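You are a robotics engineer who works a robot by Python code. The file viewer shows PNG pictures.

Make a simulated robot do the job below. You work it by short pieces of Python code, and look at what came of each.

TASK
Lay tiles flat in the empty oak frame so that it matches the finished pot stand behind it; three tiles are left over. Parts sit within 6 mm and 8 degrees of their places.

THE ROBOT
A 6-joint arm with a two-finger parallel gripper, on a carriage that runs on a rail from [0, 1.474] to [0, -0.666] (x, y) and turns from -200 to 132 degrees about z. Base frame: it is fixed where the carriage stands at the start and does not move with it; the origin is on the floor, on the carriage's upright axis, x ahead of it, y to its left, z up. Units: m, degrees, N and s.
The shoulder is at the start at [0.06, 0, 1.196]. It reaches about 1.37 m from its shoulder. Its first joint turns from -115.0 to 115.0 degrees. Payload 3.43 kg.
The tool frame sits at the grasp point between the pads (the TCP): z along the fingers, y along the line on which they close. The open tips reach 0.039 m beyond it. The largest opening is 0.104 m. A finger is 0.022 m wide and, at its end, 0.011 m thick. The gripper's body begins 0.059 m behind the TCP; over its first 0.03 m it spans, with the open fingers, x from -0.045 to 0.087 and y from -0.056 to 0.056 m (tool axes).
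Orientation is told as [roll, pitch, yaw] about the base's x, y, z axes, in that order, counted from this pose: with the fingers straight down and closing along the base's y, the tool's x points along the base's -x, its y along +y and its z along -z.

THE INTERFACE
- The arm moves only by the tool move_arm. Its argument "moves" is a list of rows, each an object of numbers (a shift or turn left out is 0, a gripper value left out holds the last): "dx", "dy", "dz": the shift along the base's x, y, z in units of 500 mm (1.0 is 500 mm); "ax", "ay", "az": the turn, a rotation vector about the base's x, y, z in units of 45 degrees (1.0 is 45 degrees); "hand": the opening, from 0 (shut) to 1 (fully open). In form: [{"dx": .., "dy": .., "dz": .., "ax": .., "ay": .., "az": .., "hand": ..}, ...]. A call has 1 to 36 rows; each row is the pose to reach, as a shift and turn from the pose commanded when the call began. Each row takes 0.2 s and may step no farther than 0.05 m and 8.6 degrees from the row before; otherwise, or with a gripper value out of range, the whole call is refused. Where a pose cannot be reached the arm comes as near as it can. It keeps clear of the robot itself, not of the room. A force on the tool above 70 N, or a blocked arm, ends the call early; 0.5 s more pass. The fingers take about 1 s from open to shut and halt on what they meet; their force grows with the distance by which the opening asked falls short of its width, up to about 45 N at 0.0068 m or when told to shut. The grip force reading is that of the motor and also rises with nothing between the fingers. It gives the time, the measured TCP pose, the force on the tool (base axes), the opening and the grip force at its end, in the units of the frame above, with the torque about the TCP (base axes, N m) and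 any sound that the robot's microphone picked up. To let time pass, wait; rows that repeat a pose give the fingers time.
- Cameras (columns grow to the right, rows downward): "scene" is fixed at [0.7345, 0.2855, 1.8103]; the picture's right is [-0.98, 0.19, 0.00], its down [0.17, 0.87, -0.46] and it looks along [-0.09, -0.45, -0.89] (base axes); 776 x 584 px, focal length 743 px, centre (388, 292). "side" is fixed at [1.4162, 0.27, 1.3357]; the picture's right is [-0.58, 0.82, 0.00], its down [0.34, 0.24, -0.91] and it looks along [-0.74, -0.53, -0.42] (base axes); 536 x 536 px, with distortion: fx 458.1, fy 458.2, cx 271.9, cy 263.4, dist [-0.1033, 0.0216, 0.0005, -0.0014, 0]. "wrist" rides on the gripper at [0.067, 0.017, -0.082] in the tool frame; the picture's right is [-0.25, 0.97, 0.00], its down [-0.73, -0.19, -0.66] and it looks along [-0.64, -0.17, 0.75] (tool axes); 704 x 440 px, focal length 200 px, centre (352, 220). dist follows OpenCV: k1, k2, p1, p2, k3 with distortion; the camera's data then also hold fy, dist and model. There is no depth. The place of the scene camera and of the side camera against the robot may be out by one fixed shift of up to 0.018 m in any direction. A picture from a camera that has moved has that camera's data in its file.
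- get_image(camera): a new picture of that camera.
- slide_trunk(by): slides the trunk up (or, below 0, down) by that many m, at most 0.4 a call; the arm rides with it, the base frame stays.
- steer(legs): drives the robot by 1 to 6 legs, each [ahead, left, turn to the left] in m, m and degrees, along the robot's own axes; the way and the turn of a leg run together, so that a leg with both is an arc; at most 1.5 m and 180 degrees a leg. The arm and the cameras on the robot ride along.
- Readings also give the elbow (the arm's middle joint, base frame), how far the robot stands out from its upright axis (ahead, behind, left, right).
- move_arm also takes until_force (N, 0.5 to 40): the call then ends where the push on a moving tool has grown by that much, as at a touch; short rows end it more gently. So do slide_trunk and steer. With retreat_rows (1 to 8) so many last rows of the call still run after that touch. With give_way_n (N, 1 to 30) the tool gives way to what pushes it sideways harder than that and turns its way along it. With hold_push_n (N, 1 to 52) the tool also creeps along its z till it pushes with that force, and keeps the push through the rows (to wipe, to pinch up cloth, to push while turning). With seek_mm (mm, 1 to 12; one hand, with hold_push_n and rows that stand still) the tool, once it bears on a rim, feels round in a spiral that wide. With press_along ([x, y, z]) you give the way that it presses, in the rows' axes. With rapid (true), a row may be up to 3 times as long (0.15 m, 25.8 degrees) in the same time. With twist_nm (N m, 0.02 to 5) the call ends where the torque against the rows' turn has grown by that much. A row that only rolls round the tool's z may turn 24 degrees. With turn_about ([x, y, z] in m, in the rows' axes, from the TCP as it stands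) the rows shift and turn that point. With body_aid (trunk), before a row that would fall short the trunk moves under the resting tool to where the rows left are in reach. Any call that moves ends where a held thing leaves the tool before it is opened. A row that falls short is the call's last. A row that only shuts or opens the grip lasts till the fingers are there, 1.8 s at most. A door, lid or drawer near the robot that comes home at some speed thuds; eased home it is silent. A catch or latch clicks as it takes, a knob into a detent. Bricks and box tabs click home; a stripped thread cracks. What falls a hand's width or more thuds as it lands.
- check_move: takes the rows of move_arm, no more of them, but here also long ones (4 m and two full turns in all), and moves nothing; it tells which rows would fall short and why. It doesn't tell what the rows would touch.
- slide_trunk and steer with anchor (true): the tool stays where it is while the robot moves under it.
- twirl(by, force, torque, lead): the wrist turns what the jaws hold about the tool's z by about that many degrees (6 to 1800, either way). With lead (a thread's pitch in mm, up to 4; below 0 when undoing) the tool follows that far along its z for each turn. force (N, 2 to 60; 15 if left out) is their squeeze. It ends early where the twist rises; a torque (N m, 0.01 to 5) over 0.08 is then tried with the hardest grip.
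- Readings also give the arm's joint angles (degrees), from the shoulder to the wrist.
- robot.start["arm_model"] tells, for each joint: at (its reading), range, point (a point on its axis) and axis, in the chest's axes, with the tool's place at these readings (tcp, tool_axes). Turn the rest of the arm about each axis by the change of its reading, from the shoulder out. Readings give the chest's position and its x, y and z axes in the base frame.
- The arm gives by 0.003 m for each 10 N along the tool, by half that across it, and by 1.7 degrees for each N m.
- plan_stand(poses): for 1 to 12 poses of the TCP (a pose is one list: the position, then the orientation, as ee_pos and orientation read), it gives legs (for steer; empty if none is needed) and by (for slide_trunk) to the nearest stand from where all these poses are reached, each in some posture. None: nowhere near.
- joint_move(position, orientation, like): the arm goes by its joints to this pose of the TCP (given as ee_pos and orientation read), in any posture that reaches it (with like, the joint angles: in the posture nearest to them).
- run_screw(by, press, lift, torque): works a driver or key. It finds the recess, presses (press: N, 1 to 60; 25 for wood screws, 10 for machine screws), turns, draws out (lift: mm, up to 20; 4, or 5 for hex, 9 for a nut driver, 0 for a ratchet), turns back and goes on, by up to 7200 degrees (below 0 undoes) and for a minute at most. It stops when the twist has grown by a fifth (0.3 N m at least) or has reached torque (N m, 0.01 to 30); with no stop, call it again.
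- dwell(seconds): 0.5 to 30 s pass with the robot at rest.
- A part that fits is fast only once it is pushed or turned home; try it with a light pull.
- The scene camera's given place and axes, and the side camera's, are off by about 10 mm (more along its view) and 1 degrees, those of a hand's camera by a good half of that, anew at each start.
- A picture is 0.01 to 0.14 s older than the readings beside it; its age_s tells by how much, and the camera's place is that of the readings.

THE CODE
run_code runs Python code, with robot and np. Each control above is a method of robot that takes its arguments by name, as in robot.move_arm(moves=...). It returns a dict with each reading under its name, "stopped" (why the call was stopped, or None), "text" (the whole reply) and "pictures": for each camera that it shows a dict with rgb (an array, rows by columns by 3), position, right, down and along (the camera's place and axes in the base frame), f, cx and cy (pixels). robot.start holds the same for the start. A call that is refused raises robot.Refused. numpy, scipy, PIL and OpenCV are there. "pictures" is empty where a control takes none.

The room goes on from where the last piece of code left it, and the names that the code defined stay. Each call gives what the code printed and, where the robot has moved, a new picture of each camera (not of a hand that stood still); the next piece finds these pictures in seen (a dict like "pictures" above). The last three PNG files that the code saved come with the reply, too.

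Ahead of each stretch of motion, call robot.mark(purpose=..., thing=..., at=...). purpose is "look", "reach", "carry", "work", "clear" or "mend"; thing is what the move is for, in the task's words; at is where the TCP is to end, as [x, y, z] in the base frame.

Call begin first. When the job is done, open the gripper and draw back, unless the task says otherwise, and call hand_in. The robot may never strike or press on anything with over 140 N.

Request:
begin()

```text
The code runs in /workdir/runs/start0.
t: 0.0
ee_pos: [0.3912, -0.0449, 1.3148]
orientation: [-0.1, 0.3, -7.0]
wrist_force: [0.5, 1.0, -0.4]
wrist_torque: [0.0, 0.01, 0.0]
gripper_width: 0.1043
grip_force: 0.1
joint angles: [7.6, -0.4, 0.0, 146.7, -0.1, 34.0, -0.5]
elbow: [0.1024, -0.0055, 1.8838]
trunk travel left (down, up): [-0.811, 0.179]
robot x, y, heading: [0.0023, -0.0001, -0.0]
stands out: [0.457, 0.267, 1.704, 0.896]
chest position: [0.0001, -0.0002, 1.1959]
chest axes: [[1.0, 0.0, 0.0], [0.0, 1.0, 0.0], [0.0, 0.0, 1.0]]
at 0 s; pictures: scene, wrist, side
```

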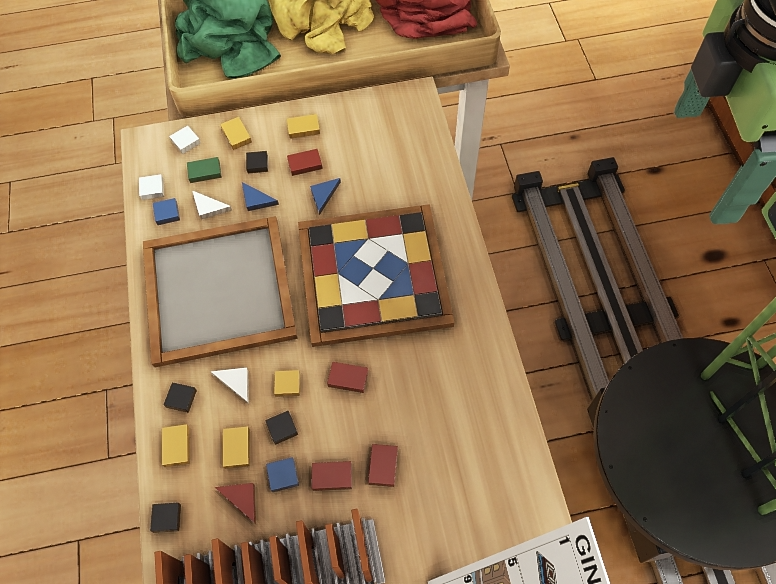

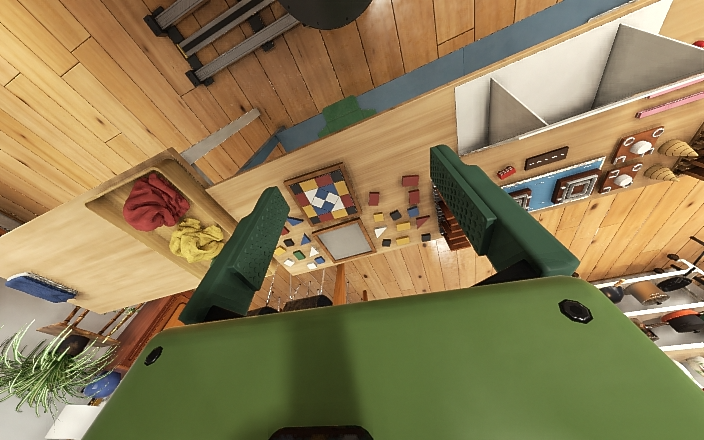

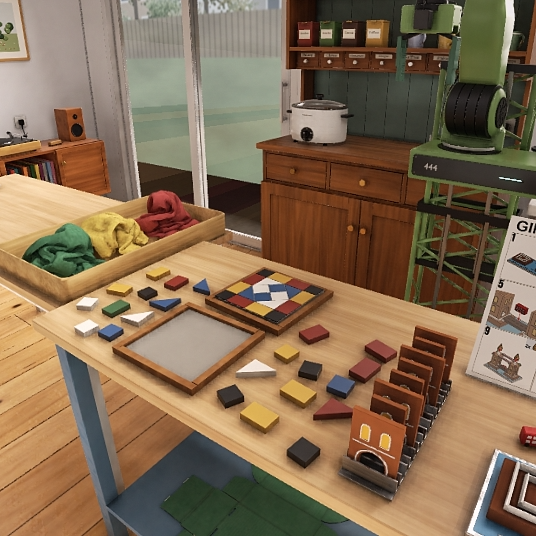

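```python
import numpy as np, cv2, json
from PIL import Image
s=robot.start
for k,v in s.items():
    if k!='pictures': print(k, v)
for c,p in s['pictures'].items():
    print(c,{k:(v if k!='rgb' else v.shape) for k,v in p.items()})
def up(img,box,f,name):
    x0,y0,x1,y1=box
    im=Image.fromarray(img[y0:y1,x0:x1]).resize((int((x1-x0)*f),int((y1-y0)*f)),Image.LANCZOS); im.save(name); return im
P0=s['pictures']
up(P0['scene']['rgb'],(280,190,470,360),6,'a.png')
up(P0['scene']['rgb'],(120,100,370,370),4,'b.png')
up(P0['scene']['rgb'],(130,340,420,550),4,'c.png')
```

```text
stopped None
text t: 0.0
ee_pos: [0.3912, -0.0449, 1.3148]
orientation: [-0.1, 0.3, -7.0]
wrist_force: [0.5, 1.0, -0.4]
wrist_torque: [0.0, 0.01, 0.0]
gripper_width: 0.1043
grip_force: 0.1
joint angles: [7.6, -0.4, 0.0, 146.7, -0.1, 34.0, -0.5]
elbow: [0.1024, -0.0055, 1.8838]
trunk travel left (down, up): [-0.811, 0.179]
robot x, y, heading: [0.0023, -0.0001, -0.0]
stands out: [0.457, 0.267, 1.704, 0.896]
chest position: [0.0001, -0.0002, 1.1959]
chest axes: [[1.0, 0.0, 0.0], [0.0, 1.0, 0.0], [0.0, 0.0, 1.0]]
t 0.0
ee_pos [0.3912, -0.0449, 1.3148]
orientation [-0.1, 0.3, -7.0]
wrist_force [0.5, 1.0, -0.4]
wrist_torque [0.0, 0.01, 0.0]
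gripper_width 0.1043
grip_force 0.1
joint angles [7.6, -0.4, 0.0, 146.7, -0.1, 34.0, -0.5]
elbow [0.1024, -0.0055, 1.8838]
trunk travel left (down, up) [-0.811, 0.179]
robot x, y, heading [0.0023, -0.0001, -0.0]
stands out [0.457, 0.267, 1.704, 0.896]
chest position [0.0001, -0.0002, 1.1959]
chest axes [[1.0, 0.0, 0.0], [0.0, 1.0, 0.0], [0.0, 0.0, 1.0]]
arm_model {'at': [7.58, -0.41, 0.0, 146.68, -0.14, 34.0, -0.45], 'range': [[-112.0, 112.0], [-18.0, 155.0], [0.0, 0.0], [2.0, 147.0], [-164.0, 164.0], [-115.0, 115.0], [-172.0, 172.0]], 'point': [[0.06, 0.0, -0.1], [0.06, 0.0, 0.0], [0.0585, 0.0002, 0.207], [0.1011, -0.0055, 0.6903], [0.2204, -0.0213, 0.5937], [0.3926, -0.0442, 0.3335], [0.3923, -0.0443, 0.2635]], 'axis': [[0.0, 0.0, -1.0], [0.1319, 0.9913, 0.0], [0.0, 0.0, 0.0], [0.1319, 0.9913, 0.0], [0.5504, -0.0732, -0.8317], [0.1298, 0.9915, -0.0014], [-0.0049, -0.0007, -1.0]], 'slides': [False, False, False, False, False, False, False], 'tcp': [0.3915, -0.0444, 0.119], 'tool_axes': [[-0.9925, 0.122, 0.0047], [0.122, 0.9925, -0.0013], [-0.0049, -0.0007, -1.0]]}
scene {'position': array([0.7345, 0.2855, 1.8103]), 'right': array([-0.9808,  0.1949,  0.    ]), 'down': array([ 0.1735,  0.8729, -0.456 ]), 'along': array([-0.0889, -0.4473, -0.89  ]), 'f': 742.8, 'cx': 388.0, 'cy': 292.0, 'age_s': 0.1, 'rgb': (584, 776, 3)}
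wrist {'position': array([ 0.3277, -0.0196,  1.3981]), 'right': array([ 0.3694,  0.9292, -0.0017]), 'down': array([ 0.7037, -0.2786,  0.6535]), 'along': array([ 0.6069, -0.2427, -0.7568]), 'f': 199.8, 'cx': 352.0, 'cy': 220.0, 'age_s': 0.087, 'rgb': (440, 704, 3)}
side {'position': array([1.4162, 0.27  , 1.3357]), 'right': array([-0.5789,  0.8154,  0.    ]), 'down': array([ 0.3412,  0.2422, -0.9082]), 'along': array([-0.7406, -0.5258, -0.4185]), 'f': 458.1, 'cx': 271.9, 'cy': 263.4, 'fy': 458.2, 'dist': array([-0.1033,  0.0216,  0.0005, -0.0014,  0.    ]), 'model': 'radial', 'age_s': 0.111, 'rgb': (536, 536, 3)}
at 0 s; pictures: a.png, b.png, c.png
```

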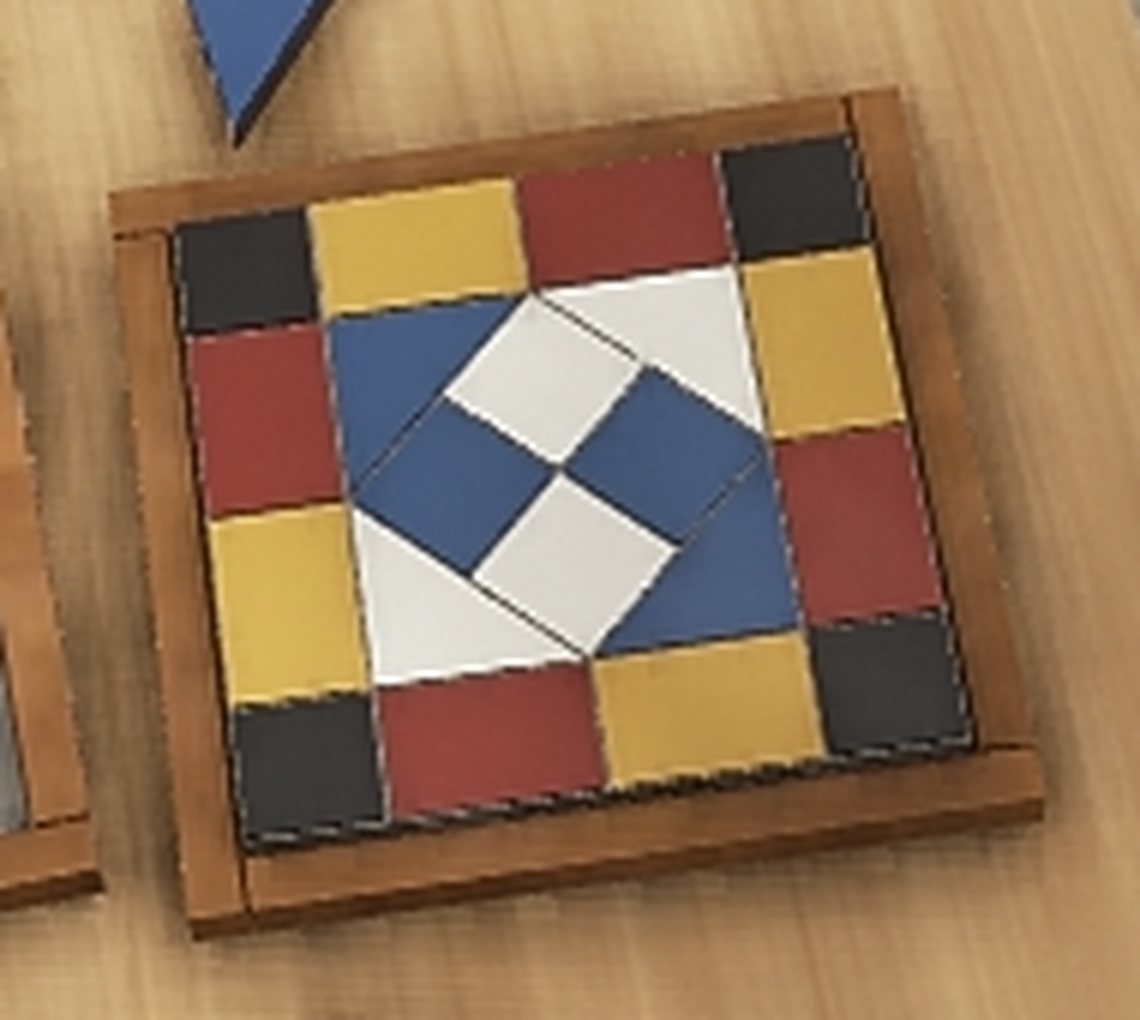

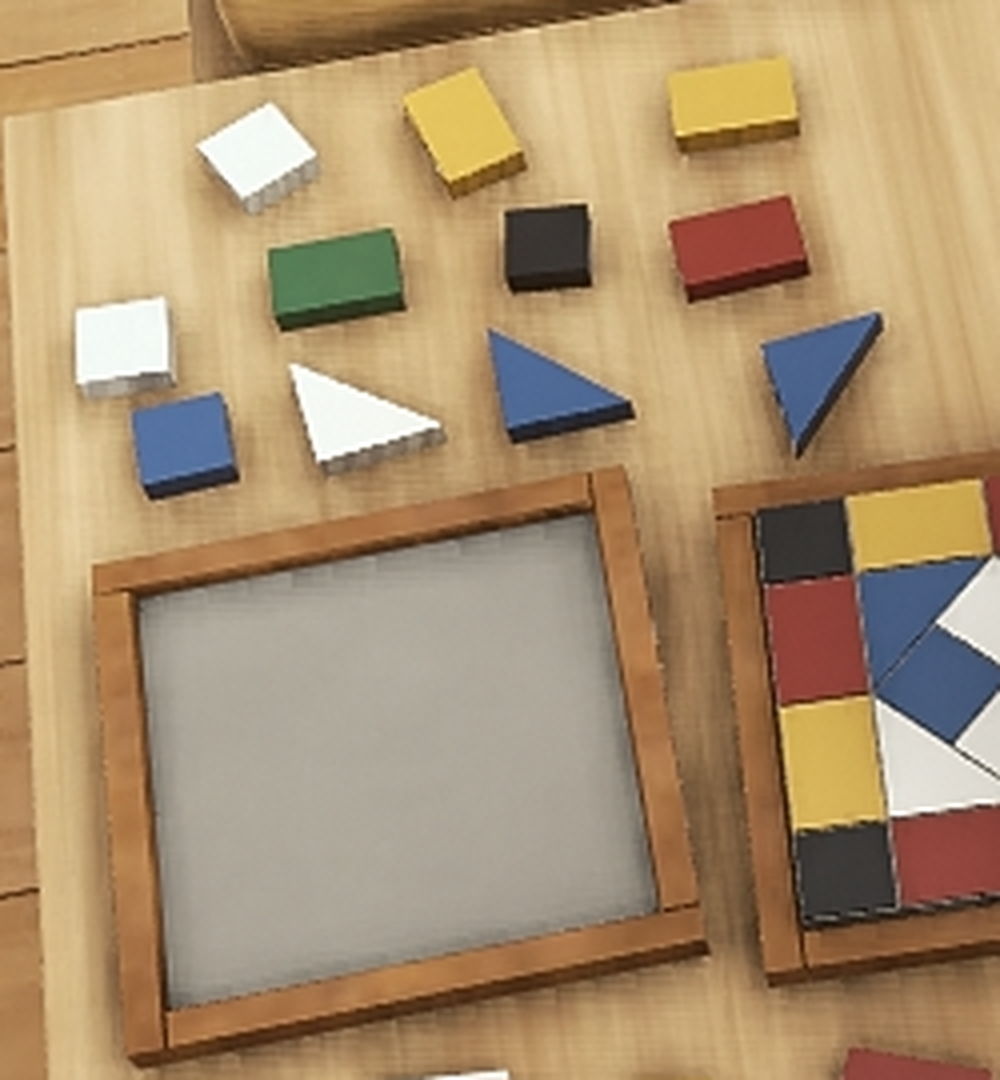

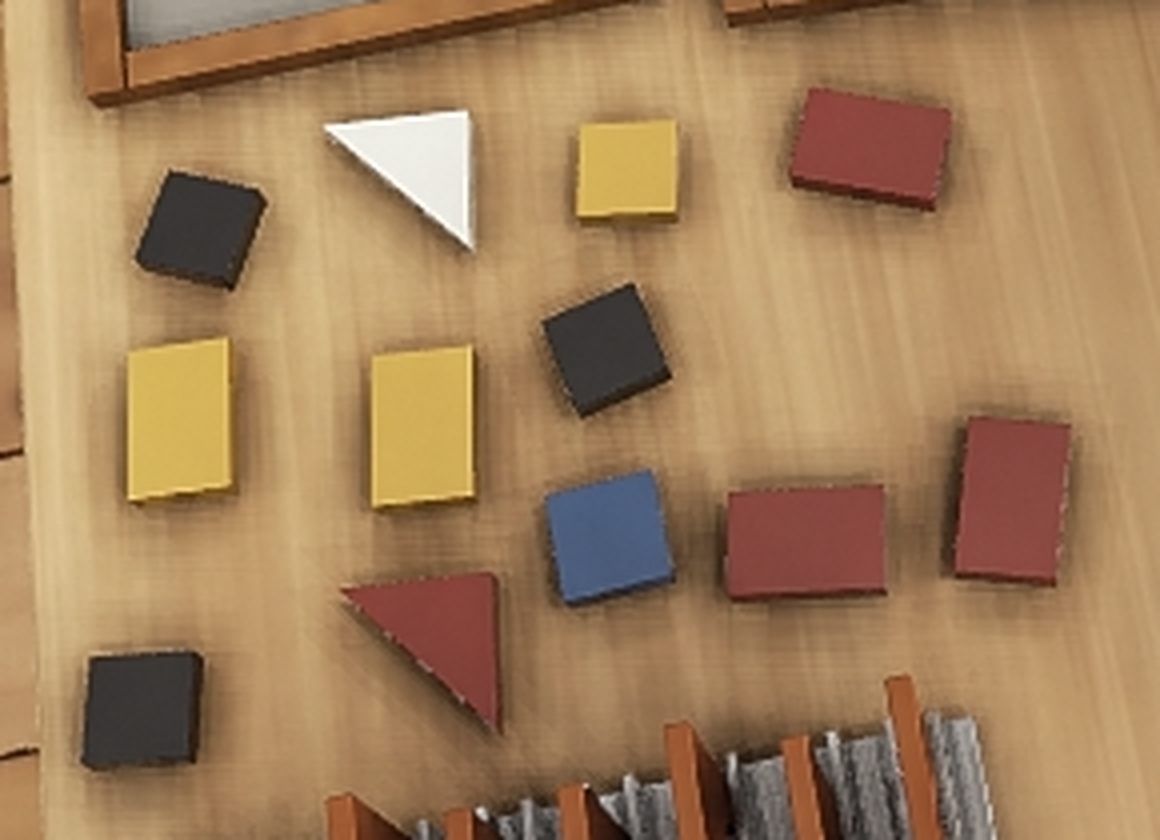

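```python
def grab(cam,n=6):
    ims=[];p=None
    for i in range(n):
        r=robot.get_image(camera=cam)
        p=r['pictures'][cam]; ims.append(p['rgb'].astype(np.float32))
    p=dict(p); p['rgb']=np.clip(np.mean(ims,0)+.5,0,255).astype(np.uint8); p['f32']=np.mean(ims,0)
    return p
S0=grab('scene',10); D0=grab('side',10); W0=grab('wrist',10)
up(D0['rgb'],(60,250,420,480),4,'a.png')
up(D0['rgb'],(100,255,345,400),6,'b.png')
up(W0['rgb'],(255,150,455,290),7,'c.png')
print({k:v for k,v in W0.items() if k not in('rgb','f32')})
```

```text
{'position': array([ 0.3277, -0.0196,  1.3981]), 'right': array([ 0.3694,  0.9292, -0.0017]), 'down': array([ 0.7037, -0.2786,  0.6535]), 'along': array([ 0.6069, -0.2427, -0.7568]), 'f': 199.8, 'cx': 352.0, 'cy': 220.0, 'age_s': 0.087}
at 0 s; pictures: a.png, b.png, c.png
```

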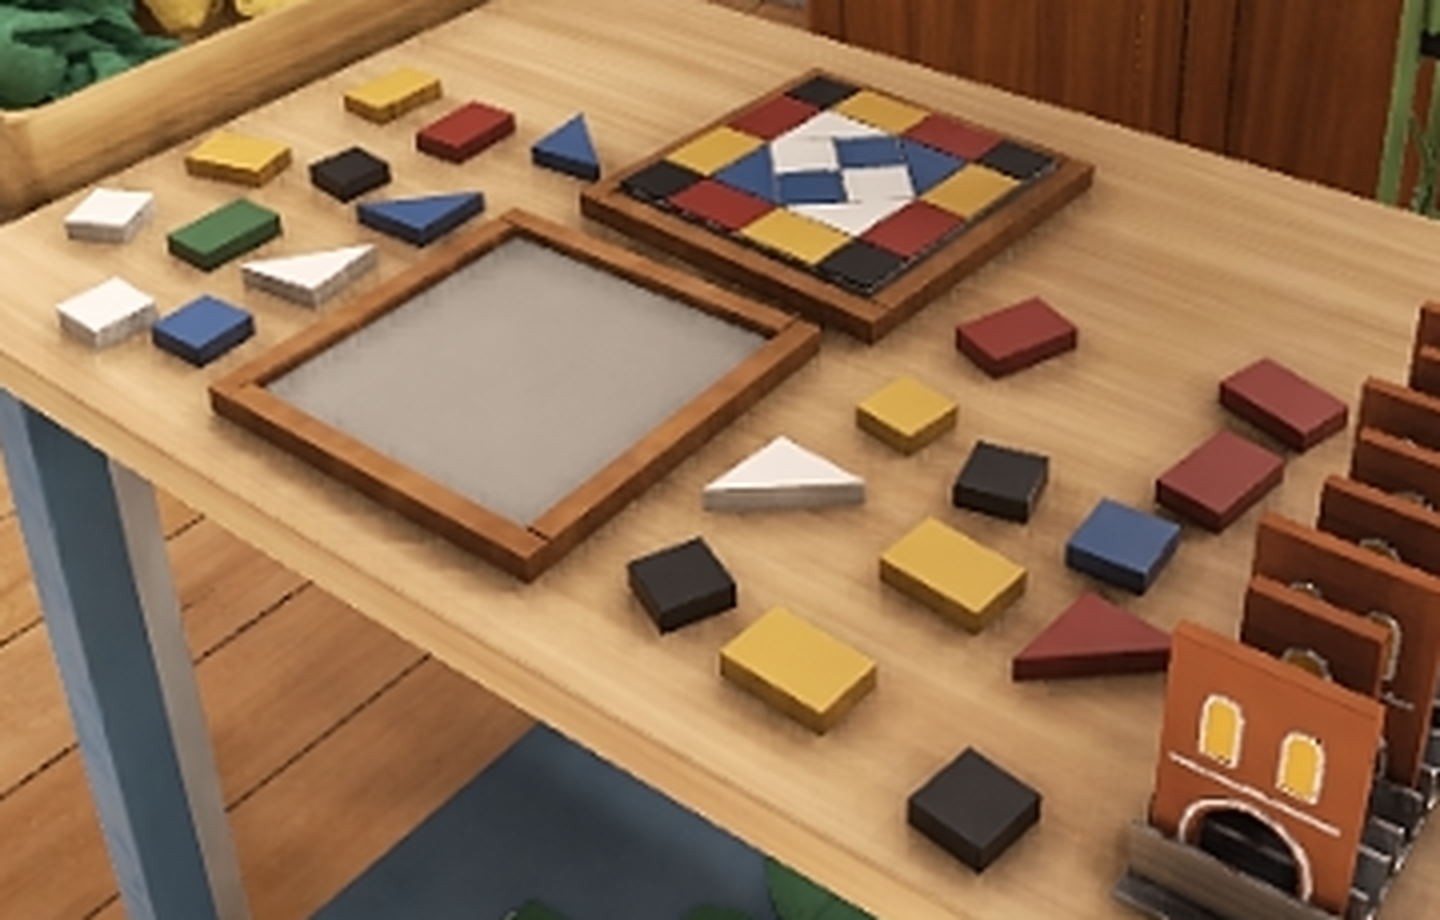

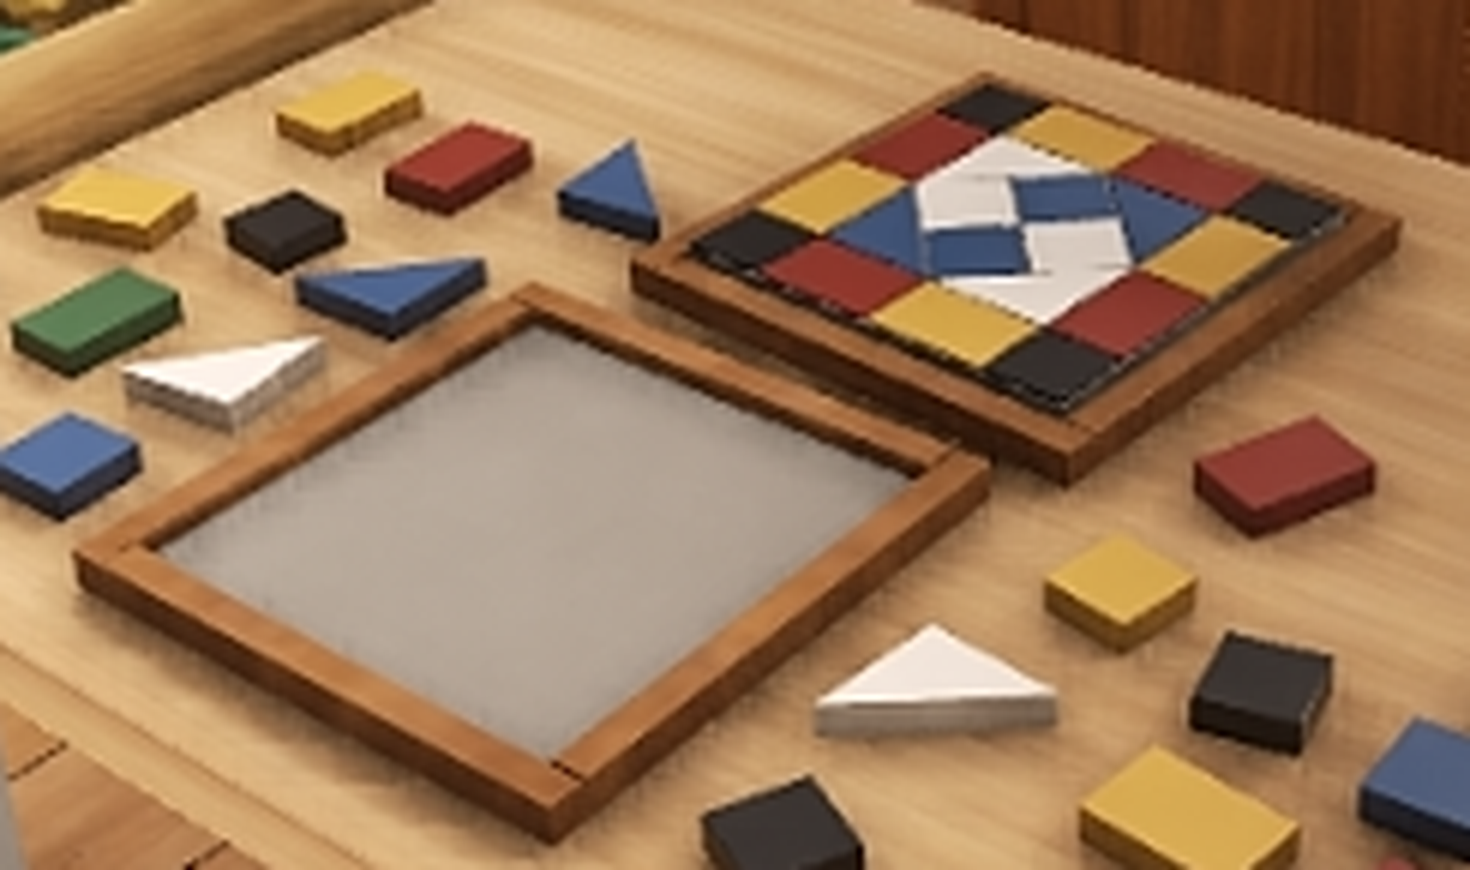

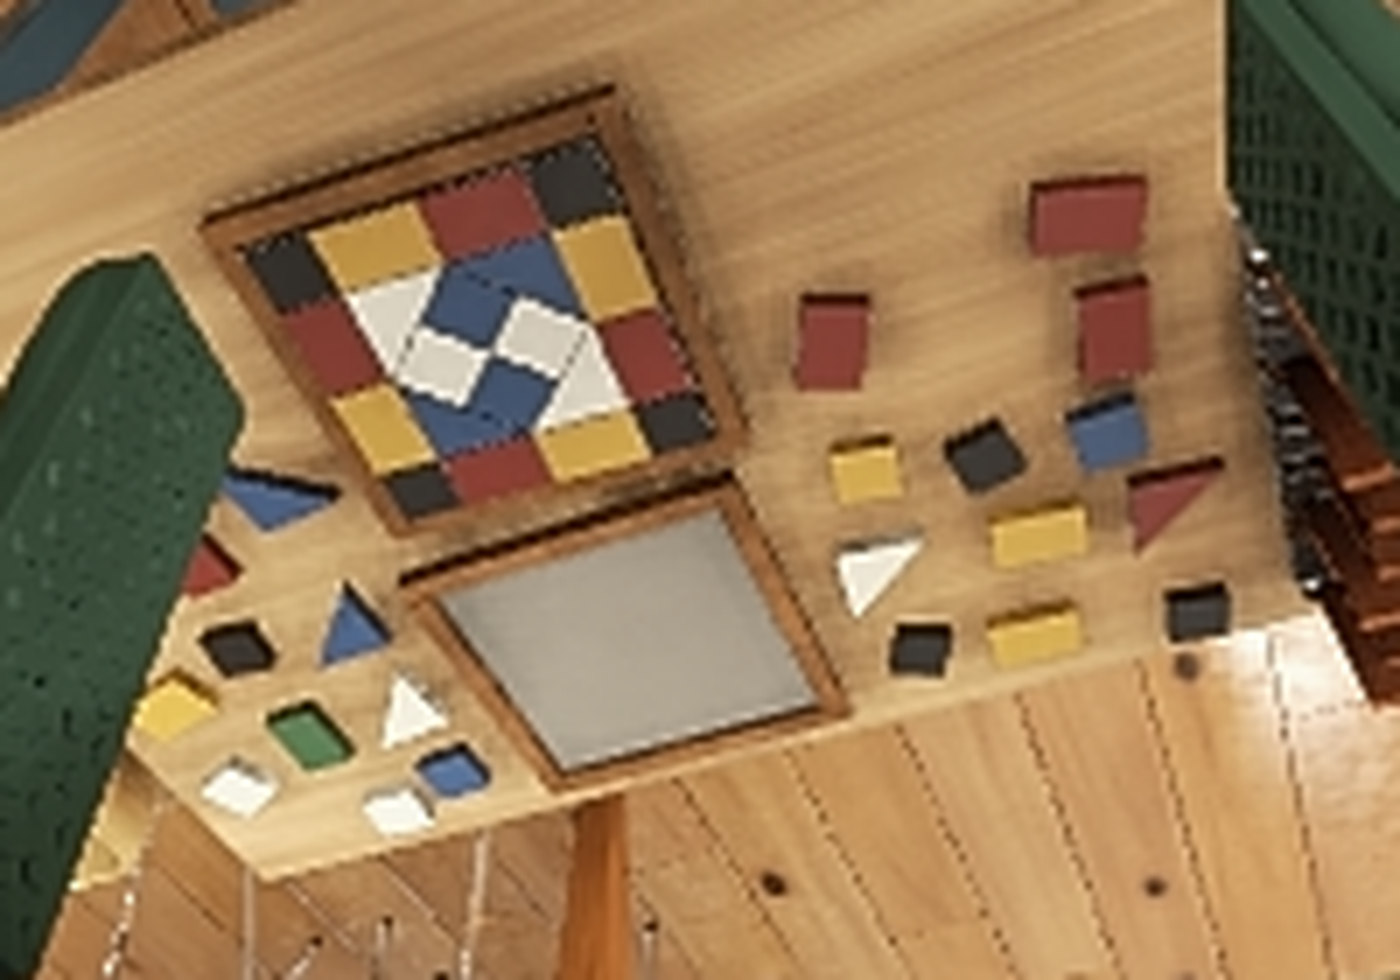

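```python
from scipy.spatial.transform import Rotation as Rot
from scipy.optimize import least_squares
def camR(p): return np.array([p['right'],p['down'],p['along']],float)
def orth(R):
    U,_,V=np.linalg.svd(R); return U@V
def proj(p,X):
    X=np.atleast_2d(X); Y=(X-p['position'])@camR(p).T
    x=Y[:,0]/Y[:,2]; y=Y[:,1]/Y[:,2]
    if 'dist' in p:
        k1,k2,p1,p2,k3=p['dist']; r2=x*x+y*y; g=1+k1*r2+k2*r2**2+k3*r2**3
        x,y=x*g+2*p1*x*y+p2*(r2+2*x*x), y*g+p1*(r2+2*y*y)+2*p2*x*y
    return np.stack([p['f']*x+p['cx'],p.get('fy',p['f'])*y+p['cy']],1)
def ray(p,uv):
    uv=np.atleast_2d(np.array(uv,float))
    x=(uv[:,0]-p['cx'])/p['f']; y=(uv[:,1]-p['cy'])/p.get('fy',p['f'])
    if 'dist' in p:
        q=cv2.undistortPoints(np.stack([x,y],1)[:,None,:],np.eye(3),np.array(p['dist'])) [:,0,:]; x,y=q[:,0],q[:,1]
    d=np.stack([x,y,np.ones_like(x)],1)@camR(p)
    return d/np.linalg.norm(d,axis=1,keepdims=True)
def back(p,uv,z):
    d=ray(p,uv); t=(z-p['position'][2])/d[:,2]; return p['position']+d*t[:,None]
def tri(obs):
    A=np.zeros((3,3));b=np.zeros(3)
    for p,uv in obs:
        d=ray(p,uv)[0]; M=np.eye(3)-np.outer(d,d); A+=M; b+=M@p['position']
    X=np.linalg.solve(A,b)
    return X,[np.round(proj(p,X)[0]-uv,1) for p,uv in obs]
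sa=lambda x,y:np.array([280+x/6,190+y/6]); sb=lambda x,y:np.array([120+x/4,100+y/4]); sc=lambda x,y:np.array([130+x/4,340+y/4])
db=lambda x,y:np.array([100+x/6,255+y/6]); da=lambda x,y:np.array([60+x/4,250+y/4]); wc=lambda x,y:np.array([255+x/7,150+y/7])
pts={'mTL':(sa(109,192),db(631,258),wc(400,535)),'mTR':(sa(897,88),db(985,71),wc(203,230)),'mBR':(sa(1043,797),db(1402,218),wc(615,100)),'mBL':(sa(190,918),db(1066,450),wc(748,440)),
'fTL':(sb(93,566),db(75,552),wc(553,790)),'fTR':(sb(624,465),db(528,281),wc(400,587)),'fBR':(sb(706,939),db(991,462),wc(733,483)),'fBL':(sb(130,1054),db(553,806),wc(850,714)),
'mC':(sa(562,468),db(1021,222),wc(494,353))}
for k,(a,b,c) in pts.items():
    print(k,np.round(tri([(S0,a),(D0,b)])[0],4),np.round(tri([(S0,a),(W0,c)])[0],4),np.round(tri([(D0,b),(W0,c)])[0],4),tri([(S0,a),(D0,b),(W0,c)]))
```

```text
mTL [ 0.7547 -0.3736  0.8217] [ 0.7499 -0.3506  0.8386] [ 0.765  -0.3683  0.8283] (array([ 0.75878608, -0.36535004,  0.82695115]), [array([-6.3, -3.7]), array([5.9, 2.5]), array([-1.5,  0.4])])
mTR [ 0.5435 -0.3628  0.8231] [ 0.5461 -0.3348  0.85  ] [ 0.5578 -0.356   0.8312] (array([ 0.55135969, -0.35320795,  0.83066789]), [array([-6.6, -2.9]), array([4.8, 1.5]), array([-2. , -0.1])])
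mBR [ 0.5528 -0.1535  0.8209] [ 0.5569 -0.137   0.8465] [ 0.5678 -0.1503  0.8309] (array([ 0.56120534, -0.14720655,  0.83027197]), [array([-7., -4.]), array([4.7, 0.5]), array([-1.3, -1.1])])
mBL [ 0.7638 -0.1656  0.819 ] [ 0.7608 -0.1513  0.8321] [ 0.7723 -0.1644  0.8261] (array([ 0.76708125, -0.16060843,  0.82438098]), [array([-5.9, -5.5]), array([6.5, 2.2]), array([-1.1, -0. ])])
fTL [ 0.9993 -0.3886  0.8181] [ 0.9881 -0.3683  0.8338] [ 1.0076 -0.386   0.8262] (array([ 1.00112806, -0.38218485,  0.82352014]), [array([-7.5, -5.3]), array([7., 3.]), array([-0.7, -0.1])])
fTR [ 0.7885 -0.3936  0.8199] [ 0.7821 -0.367   0.8415] [ 0.8006 -0.3877  0.8286] (array([ 0.79323109, -0.3842432 ,  0.82688658]), [array([-7.5, -4.3]), array([6.4, 2.4]), array([-1.4,  0. ])])
fBR [ 0.7837 -0.1829  0.8184] [ 0.7801 -0.1663  0.8382] [ 0.7951 -0.1803  0.8281] (array([ 0.78840586, -0.17675274,  0.82634768]), [array([-7. , -5.2]), array([6.3, 1.6]), array([-1. , -0.5])])
fBL [ 0.9947 -0.1806  0.8157] [ 0.9857 -0.1647  0.8337] [ 1.004  -0.1784  0.8263] (array([ 0.99724532, -0.17479296,  0.82346347]), [array([-7.8, -5.8]), array([7.8, 2.4]), array([-0.8, -0.4])])
mC [ 0.6527 -0.2649  0.8273] [ 0.6521 -0.2421  0.852 ] [ 0.6667 -0.2591  0.8366] (array([ 0.65963904, -0.25622147,  0.83572143]), [array([-7.1, -3.6]), array([5.6, 1.4]), array([-1.7, -0.3])])
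at 0 s; pictures: none, as the robot has not moved
```

```python
C={'W1':('sq',sb,[(198,146),(271,103),(317,152),(246,198)]),
'Y1':('re',sb,[(404,99),(474,67),(523,147),(450,180)]),
'Y2':('re',sb,[(668,73),(787,57),(798,116),(677,135)]),
'G':('re',sb,[(268,250),(394,227),(404,289),(277,313)]),
'K1':('co',sb,[(505,209),(586,204),(591,267),(509,274)]),
'R1':('re',sb,[(669,224),(790,196),(808,255),(686,283)]),
'W2':('sq',sb,[(76,305),(163,297),(170,370),(79,381)]),
'B1':('sq',sb,[(131,408),(219,392),(236,465),(145,484)]),
'WT1':('tr',sb,[(321,461),(290,364),(442,424)]),
'BT1':('tr',sb,[(508,428),(489,329),(631,400)]),
'BT2':('tr',sb,[(762,345),(879,312),(795,442)]),
'K2':('co',sc,[(168,170),(261,187),(229,279),(135,259)]),
'WT2':('tr',sc,[(469,111),(471,246),(324,126)]),
'YS':('co',sc,[(580,124),(677,120),(677,213),(577,217)]),
'R2':('re',sc,[(810,87),(951,108),(935,198),(791,174)]),
'K3':('co',sc,[(542,321),(634,283),(671,371),(579,410)]),
'Y3':('re',sc,[(128,352),(228,337),(231,487),(128,501)]),
'Y4':('re',sc,[(372,357),(472,345),(474,495),(373,506)]),
'B2':('sq',sc,[(546,494),(651,470),(675,574),(567,600)]),
'R3':('re',sc,[(728,492),(884,485),(886,589),(728,596)]),
'R4':('re',sc,[(970,416),(1071,424),(1056,581),(955,573)]),
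'RT':('tr',sc,[(493,574),(499,733),(340,590)]),
'K4':('co',sc,[(88,657),(196,651),(193,762),(81,767)])}
for k,(t,fn,c) in C.items():
    X=back(S0,[fn(*q) for q in c],0.822)[:,:2]
    e=np.roll(X,-1,0)-X
    print(k,t,np.round(X.mean(0),4),np.round(np.linalg.norm(e,axis=1)*1000,1),np.round(np.degrees(np.arctan2(e[:,1],e[:,0])),1))
X=back(S0,[sa(175,225),sa(853,135),sa(972,740),sa(246,838)],0.826)[:,:2];e=np.roll(X,-1,0)-X;print('pattern',X.mean(0),np.linalg.norm(e,axis=1))
X=back(S0,[sb(130,590),sb(592,497),sb(659,912),sb(165,1012)],0.82)[:,:2];e=np.roll(X,-1,0)-X;print('inner',X.mean(0),np.linalg.norm(e,axis=1))
up(S0['rgb'],(640,0,776,240),4,'a.png')
up(D0['rgb'],(370,0,536,140),6,'b.png')
up(W0['rgb'],(160,120,600,340),3,'c.png')
print(robot.plan_stand(poses=[[1.0,-0.58,0.85,0,0,0],[1.02,0.03,0.85,0,0,0],[1.02,-0.45,0.85,0,0,90],[0.95,-0.58,0.95,0,0,-90]]))
```

```text
W1 sq [ 0.9131 -0.5627] [35.9 34.3 35.8 35.9] [-151.8  119.5   30.7  -60.3]
Y1 re [ 0.8277 -0.5601] [32.9 49.3 33.7 48.8] [-159.5  108.5   19.6  -72.4]
Y2 re [ 0.7142 -0.5527] [50.9 32.4 51.3 33.7] [ 1.786e+02  8.950e+01  1.000e-01 -9.130e+01]
G re [ 0.8864 -0.4945] [51.8 32.1 51.7 32.4] [-178.2   91.9    2.1  -87.8]
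K1 co [ 0.7995 -0.4933] [33.4 32.4 33.4 33.3] [173.2  86.6  -5.2 -93.5]
R1 re [ 0.7227 -0.4776] [51.3 31.4 51.2 31.1] [-175.    94.8    4.7  -84.8]
W2 sq [ 0.9739 -0.4772] [35.  36.7 36.1 37.8] [175.3  91.1  -2.8 -90.8]
B1 sq [ 0.9527 -0.4245] [34.9 36.4 35.7 37.3] [-178.6   96.7    3.1  -84.6]
WT1 tr [ 0.8865 -0.4215] [49.5 70.  49.3] [-80.2 144.5   9.5]
BT1 tr [ 0.8101 -0.4212] [49.2 69.  49.8] [-87.3 138.8   4.3]
BT2 tr [ 0.7027 -0.4096] [49.4 70.2 49. ] [-172.1   52.2  -83.1]
K2 co [ 0.9527 -0.1082] [34.  34.3 34.3 33.4] [ 158.1   66.8  -23.4 -113.5]
WT2 tr [ 0.8741 -0.1163] [50.3 71.4 51.2] [ 84.5 -49.7 175.1]
YS co [ 0.8031 -0.0993] [34.3 34.7 34.9 34.6] [171.3  81.9  -8.8 -99. ]
R2 re [ 0.7172 -0.0924] [51.  34.1 51.5 33.3] [ 159.7   70.   -21.2 -110.9]
K3 co [ 0.8188 -0.0368] [33.6 34.3 33.3 34.5] [-167.5  103.7   12.7  -75.7]
Y3 re [ 0.964 -0.04 ] [33.9 52.2 34.1 51.6] [177.7  86.9  -3.3 -93.3]
Y4 re [ 0.8833 -0.0217] [34.  51.8 33.6 51.3] [175.9  84.4  -4.9 -95.1]
B2 sq [0.8262 0.0272] [35.6 36.  36.1 36.3] [-178.1   94.8    2.4  -86. ]
R3 re [0.7624 0.042 ] [52.2 34.5 52.  34.4] [171.3  81.2  -8.7 -98.6]
R4 re [0.6924 0.0414] [34.3 52.9 33.4 52.9] [ 164.2   73.   -15.7 -106.1]
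RT tr [0.8837 0.0483] [51.2 72.3 50.2] [ 85.6 -50.4 174.7]
K4 co [0.9828 0.0537] [35.  35.1 35.8 34.7] [171.9  84.5  -8.8 -96.7]
pattern [ 0.64986183 -0.25194453] [0.17883145 0.17771652 0.17840328 0.17622132]
inner [ 0.88607351 -0.27198883] [0.18041461 0.18267257 0.17941083 0.17985859]
{'stopped': None, 'text': 'legs: [[0.0, -0.3001, 0.0]]\nby: -0.1', 'legs': [[0.0, -0.3001, 0.0]], 'by': -0.1, 'pictures': {}}
at 0 s; pictures: scene, wrist, side, a.png, b.png, c.png
```

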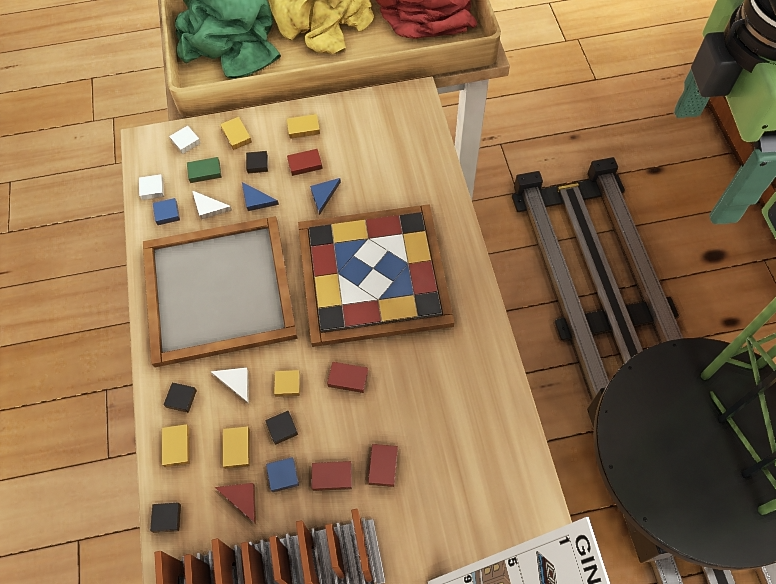

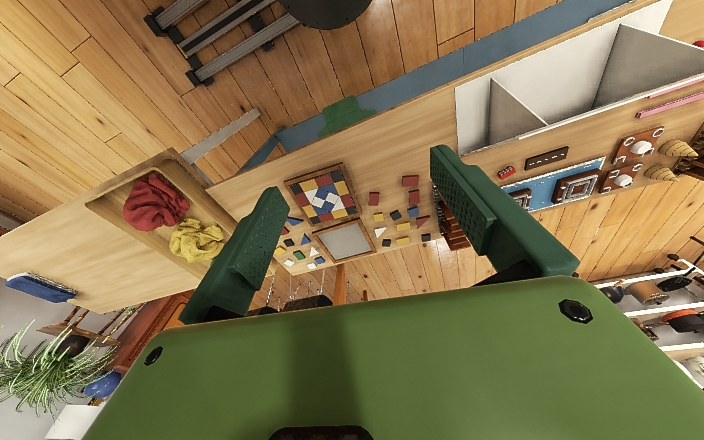

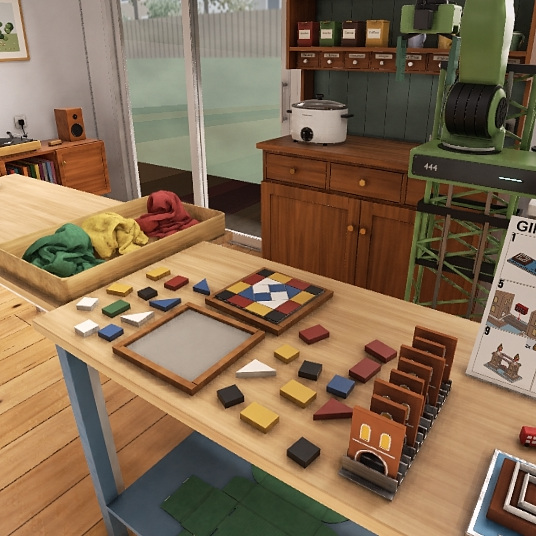

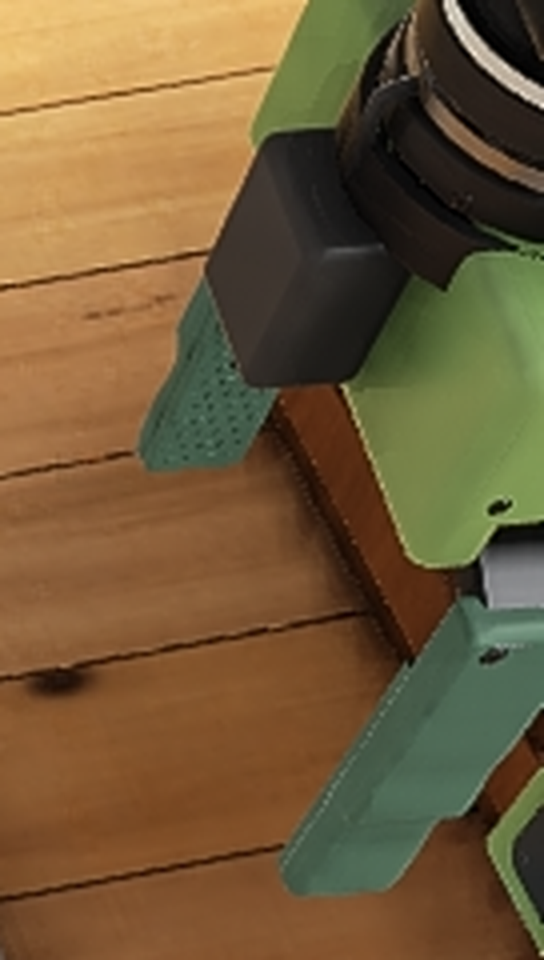

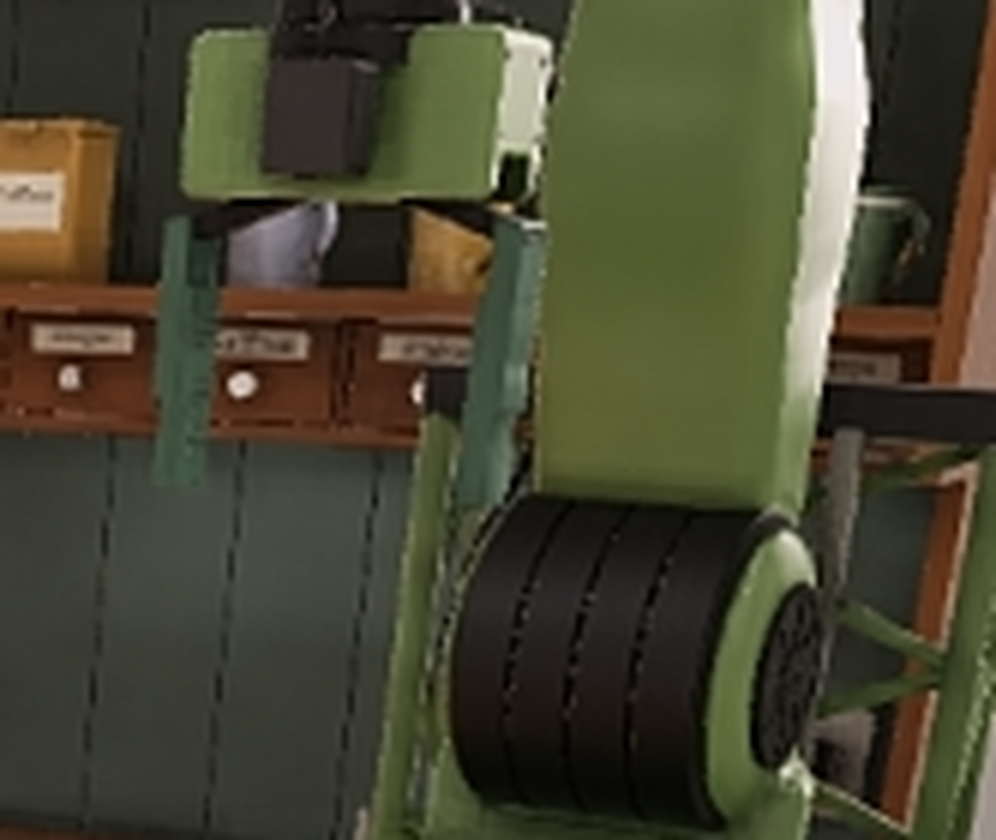

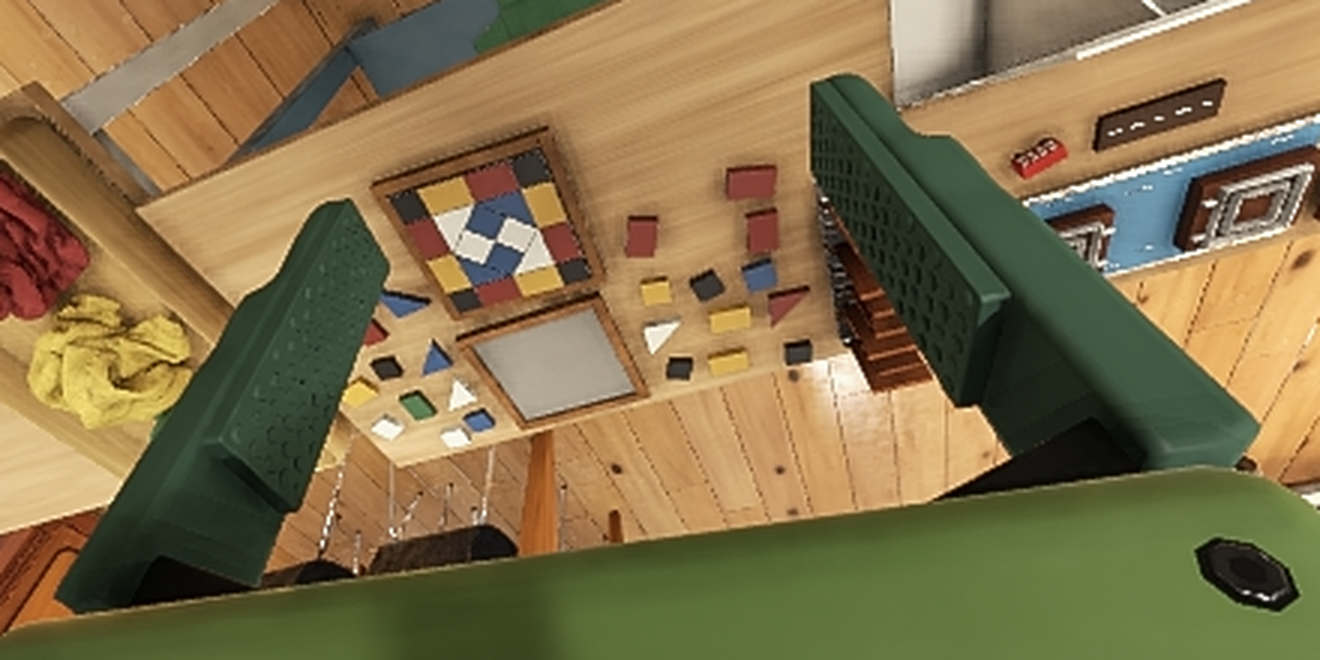

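```python
R0=np.diag([-1.,1,-1])
def ori2R(o): return Rot.from_euler('xyz',o,degrees=True).as_matrix()@R0
Rt=ori2R(s['orientation']); print(np.round(Rt.T,4))
Rc_nom=orth(camR(W0)@Rt); pc_nom=Rt.T@(W0['position']-np.array(s['ee_pos']))
print(np.round(Rc_nom,4),pc_nom)
def toolcam(Rc,pc,f=199.8): return dict(position=pc,right=Rc[0],down=Rc[1],along=Rc[2],f=f,cx=352.,cy=220.)
def overlay(img,box,f,segs,name,pts=None,col=(255,0,255)):
    x0,y0,x1,y1=box
    im=cv2.resize(img[y0:y1,x0:x1],None,fx=f,fy=f,interpolation=cv2.INTER_CUBIC).copy()
    T=lambda q:tuple(np.round((np.array(q)-[x0,y0])*f*16-8).astype(int).tolist())
    for sg in segs:
        c=sg[2] if len(sg)>2 else col
        if np.abs(np.array(sg[:2])).max()<5000: cv2.line(im,T(sg[0]),T(sg[1]),c,1,cv2.LINE_AA,4)
    if pts is not None:
        for q in pts: cv2.circle(im,T(q),20,(0,255,255),-1,cv2.LINE_AA,4)
    if name: Image.fromarray(im).save(name)
    return im
tc=toolcam(Rc_nom,pc_nom); segs=[]
for sg in(-1,1):
    q=proj(tc,np.array([[.011,sg*.052,-.02],[.011,sg*.052,.039],[-.011,sg*.052,.039],[-.011,sg*.052,-.02]]))
    segs+=[(q[i],q[(i+1)%4]) for i in range(4)]
overlay(W0['rgb'],(170,170,310,330),7,segs,'a.png'); overlay(W0['rgb'],(415,130,590,290),7,segs,'b.png')
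p0=np.array(s['ee_pos'])
for tgt in [(0.92,-0.56,0.86,30),(0.98,-0.48,0.86,0),(0.99,0.06,0.86,0),(0.965,-0.35,0.86,90),(0.965,-0.35,0.93,-90),(0.98,-0.48,0.93,90)]:
    d=(np.array(tgt[:3])-p0)/.5
    print(tgt,robot.check_move(moves=[dict(dx=d[0],dy=d[1],dz=d[2],az=(tgt[3]+7)/45)])['text'])
```

```text
[[-0.9925  0.1219  0.0052]
 [ 0.1219  0.9925 -0.0017]
 [-0.0054 -0.0011 -1.    ]]
[[-0.2535  0.9673 -0.0013]
 [-0.729  -0.1919 -0.6571]
 [-0.6359 -0.1656  0.7538]] [ 0.06654522  0.01722791 -0.0829829 ]
(0.92, -0.56, 0.86, 30) would fall short: row 1 (row 1: the arm would meet the robot's body; short by 0.62 m and 27.0 degrees; no clear posture reaches the last pose from here; with body_aid the robot looks for a place from which the rows are in reach)
(0.98, -0.48, 0.86, 0) would fall short: row 1 (row 1: the arm would meet the robot's body; short by 0.503 m and 4.0 degrees; no clear posture reaches the last pose from here; with body_aid the robot looks for a place from which the rows are in reach)
(0.99, 0.06, 0.86, 0) every row is in reach
(0.965, -0.35, 0.86, 90) every row is in reach
(0.965, -0.35, 0.93, -90) every row is in reach
(0.98, -0.48, 0.93, 90) would fall short: row 1 (row 1: the arm would meet the robot's body; short by 0.477 m and 56.0 degrees; no clear posture reaches the last pose from here; with body_aid the robot looks for a place from which the rows are in reach)
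at 0 s; pictures: scene, wrist, side, a.png, b.png
```

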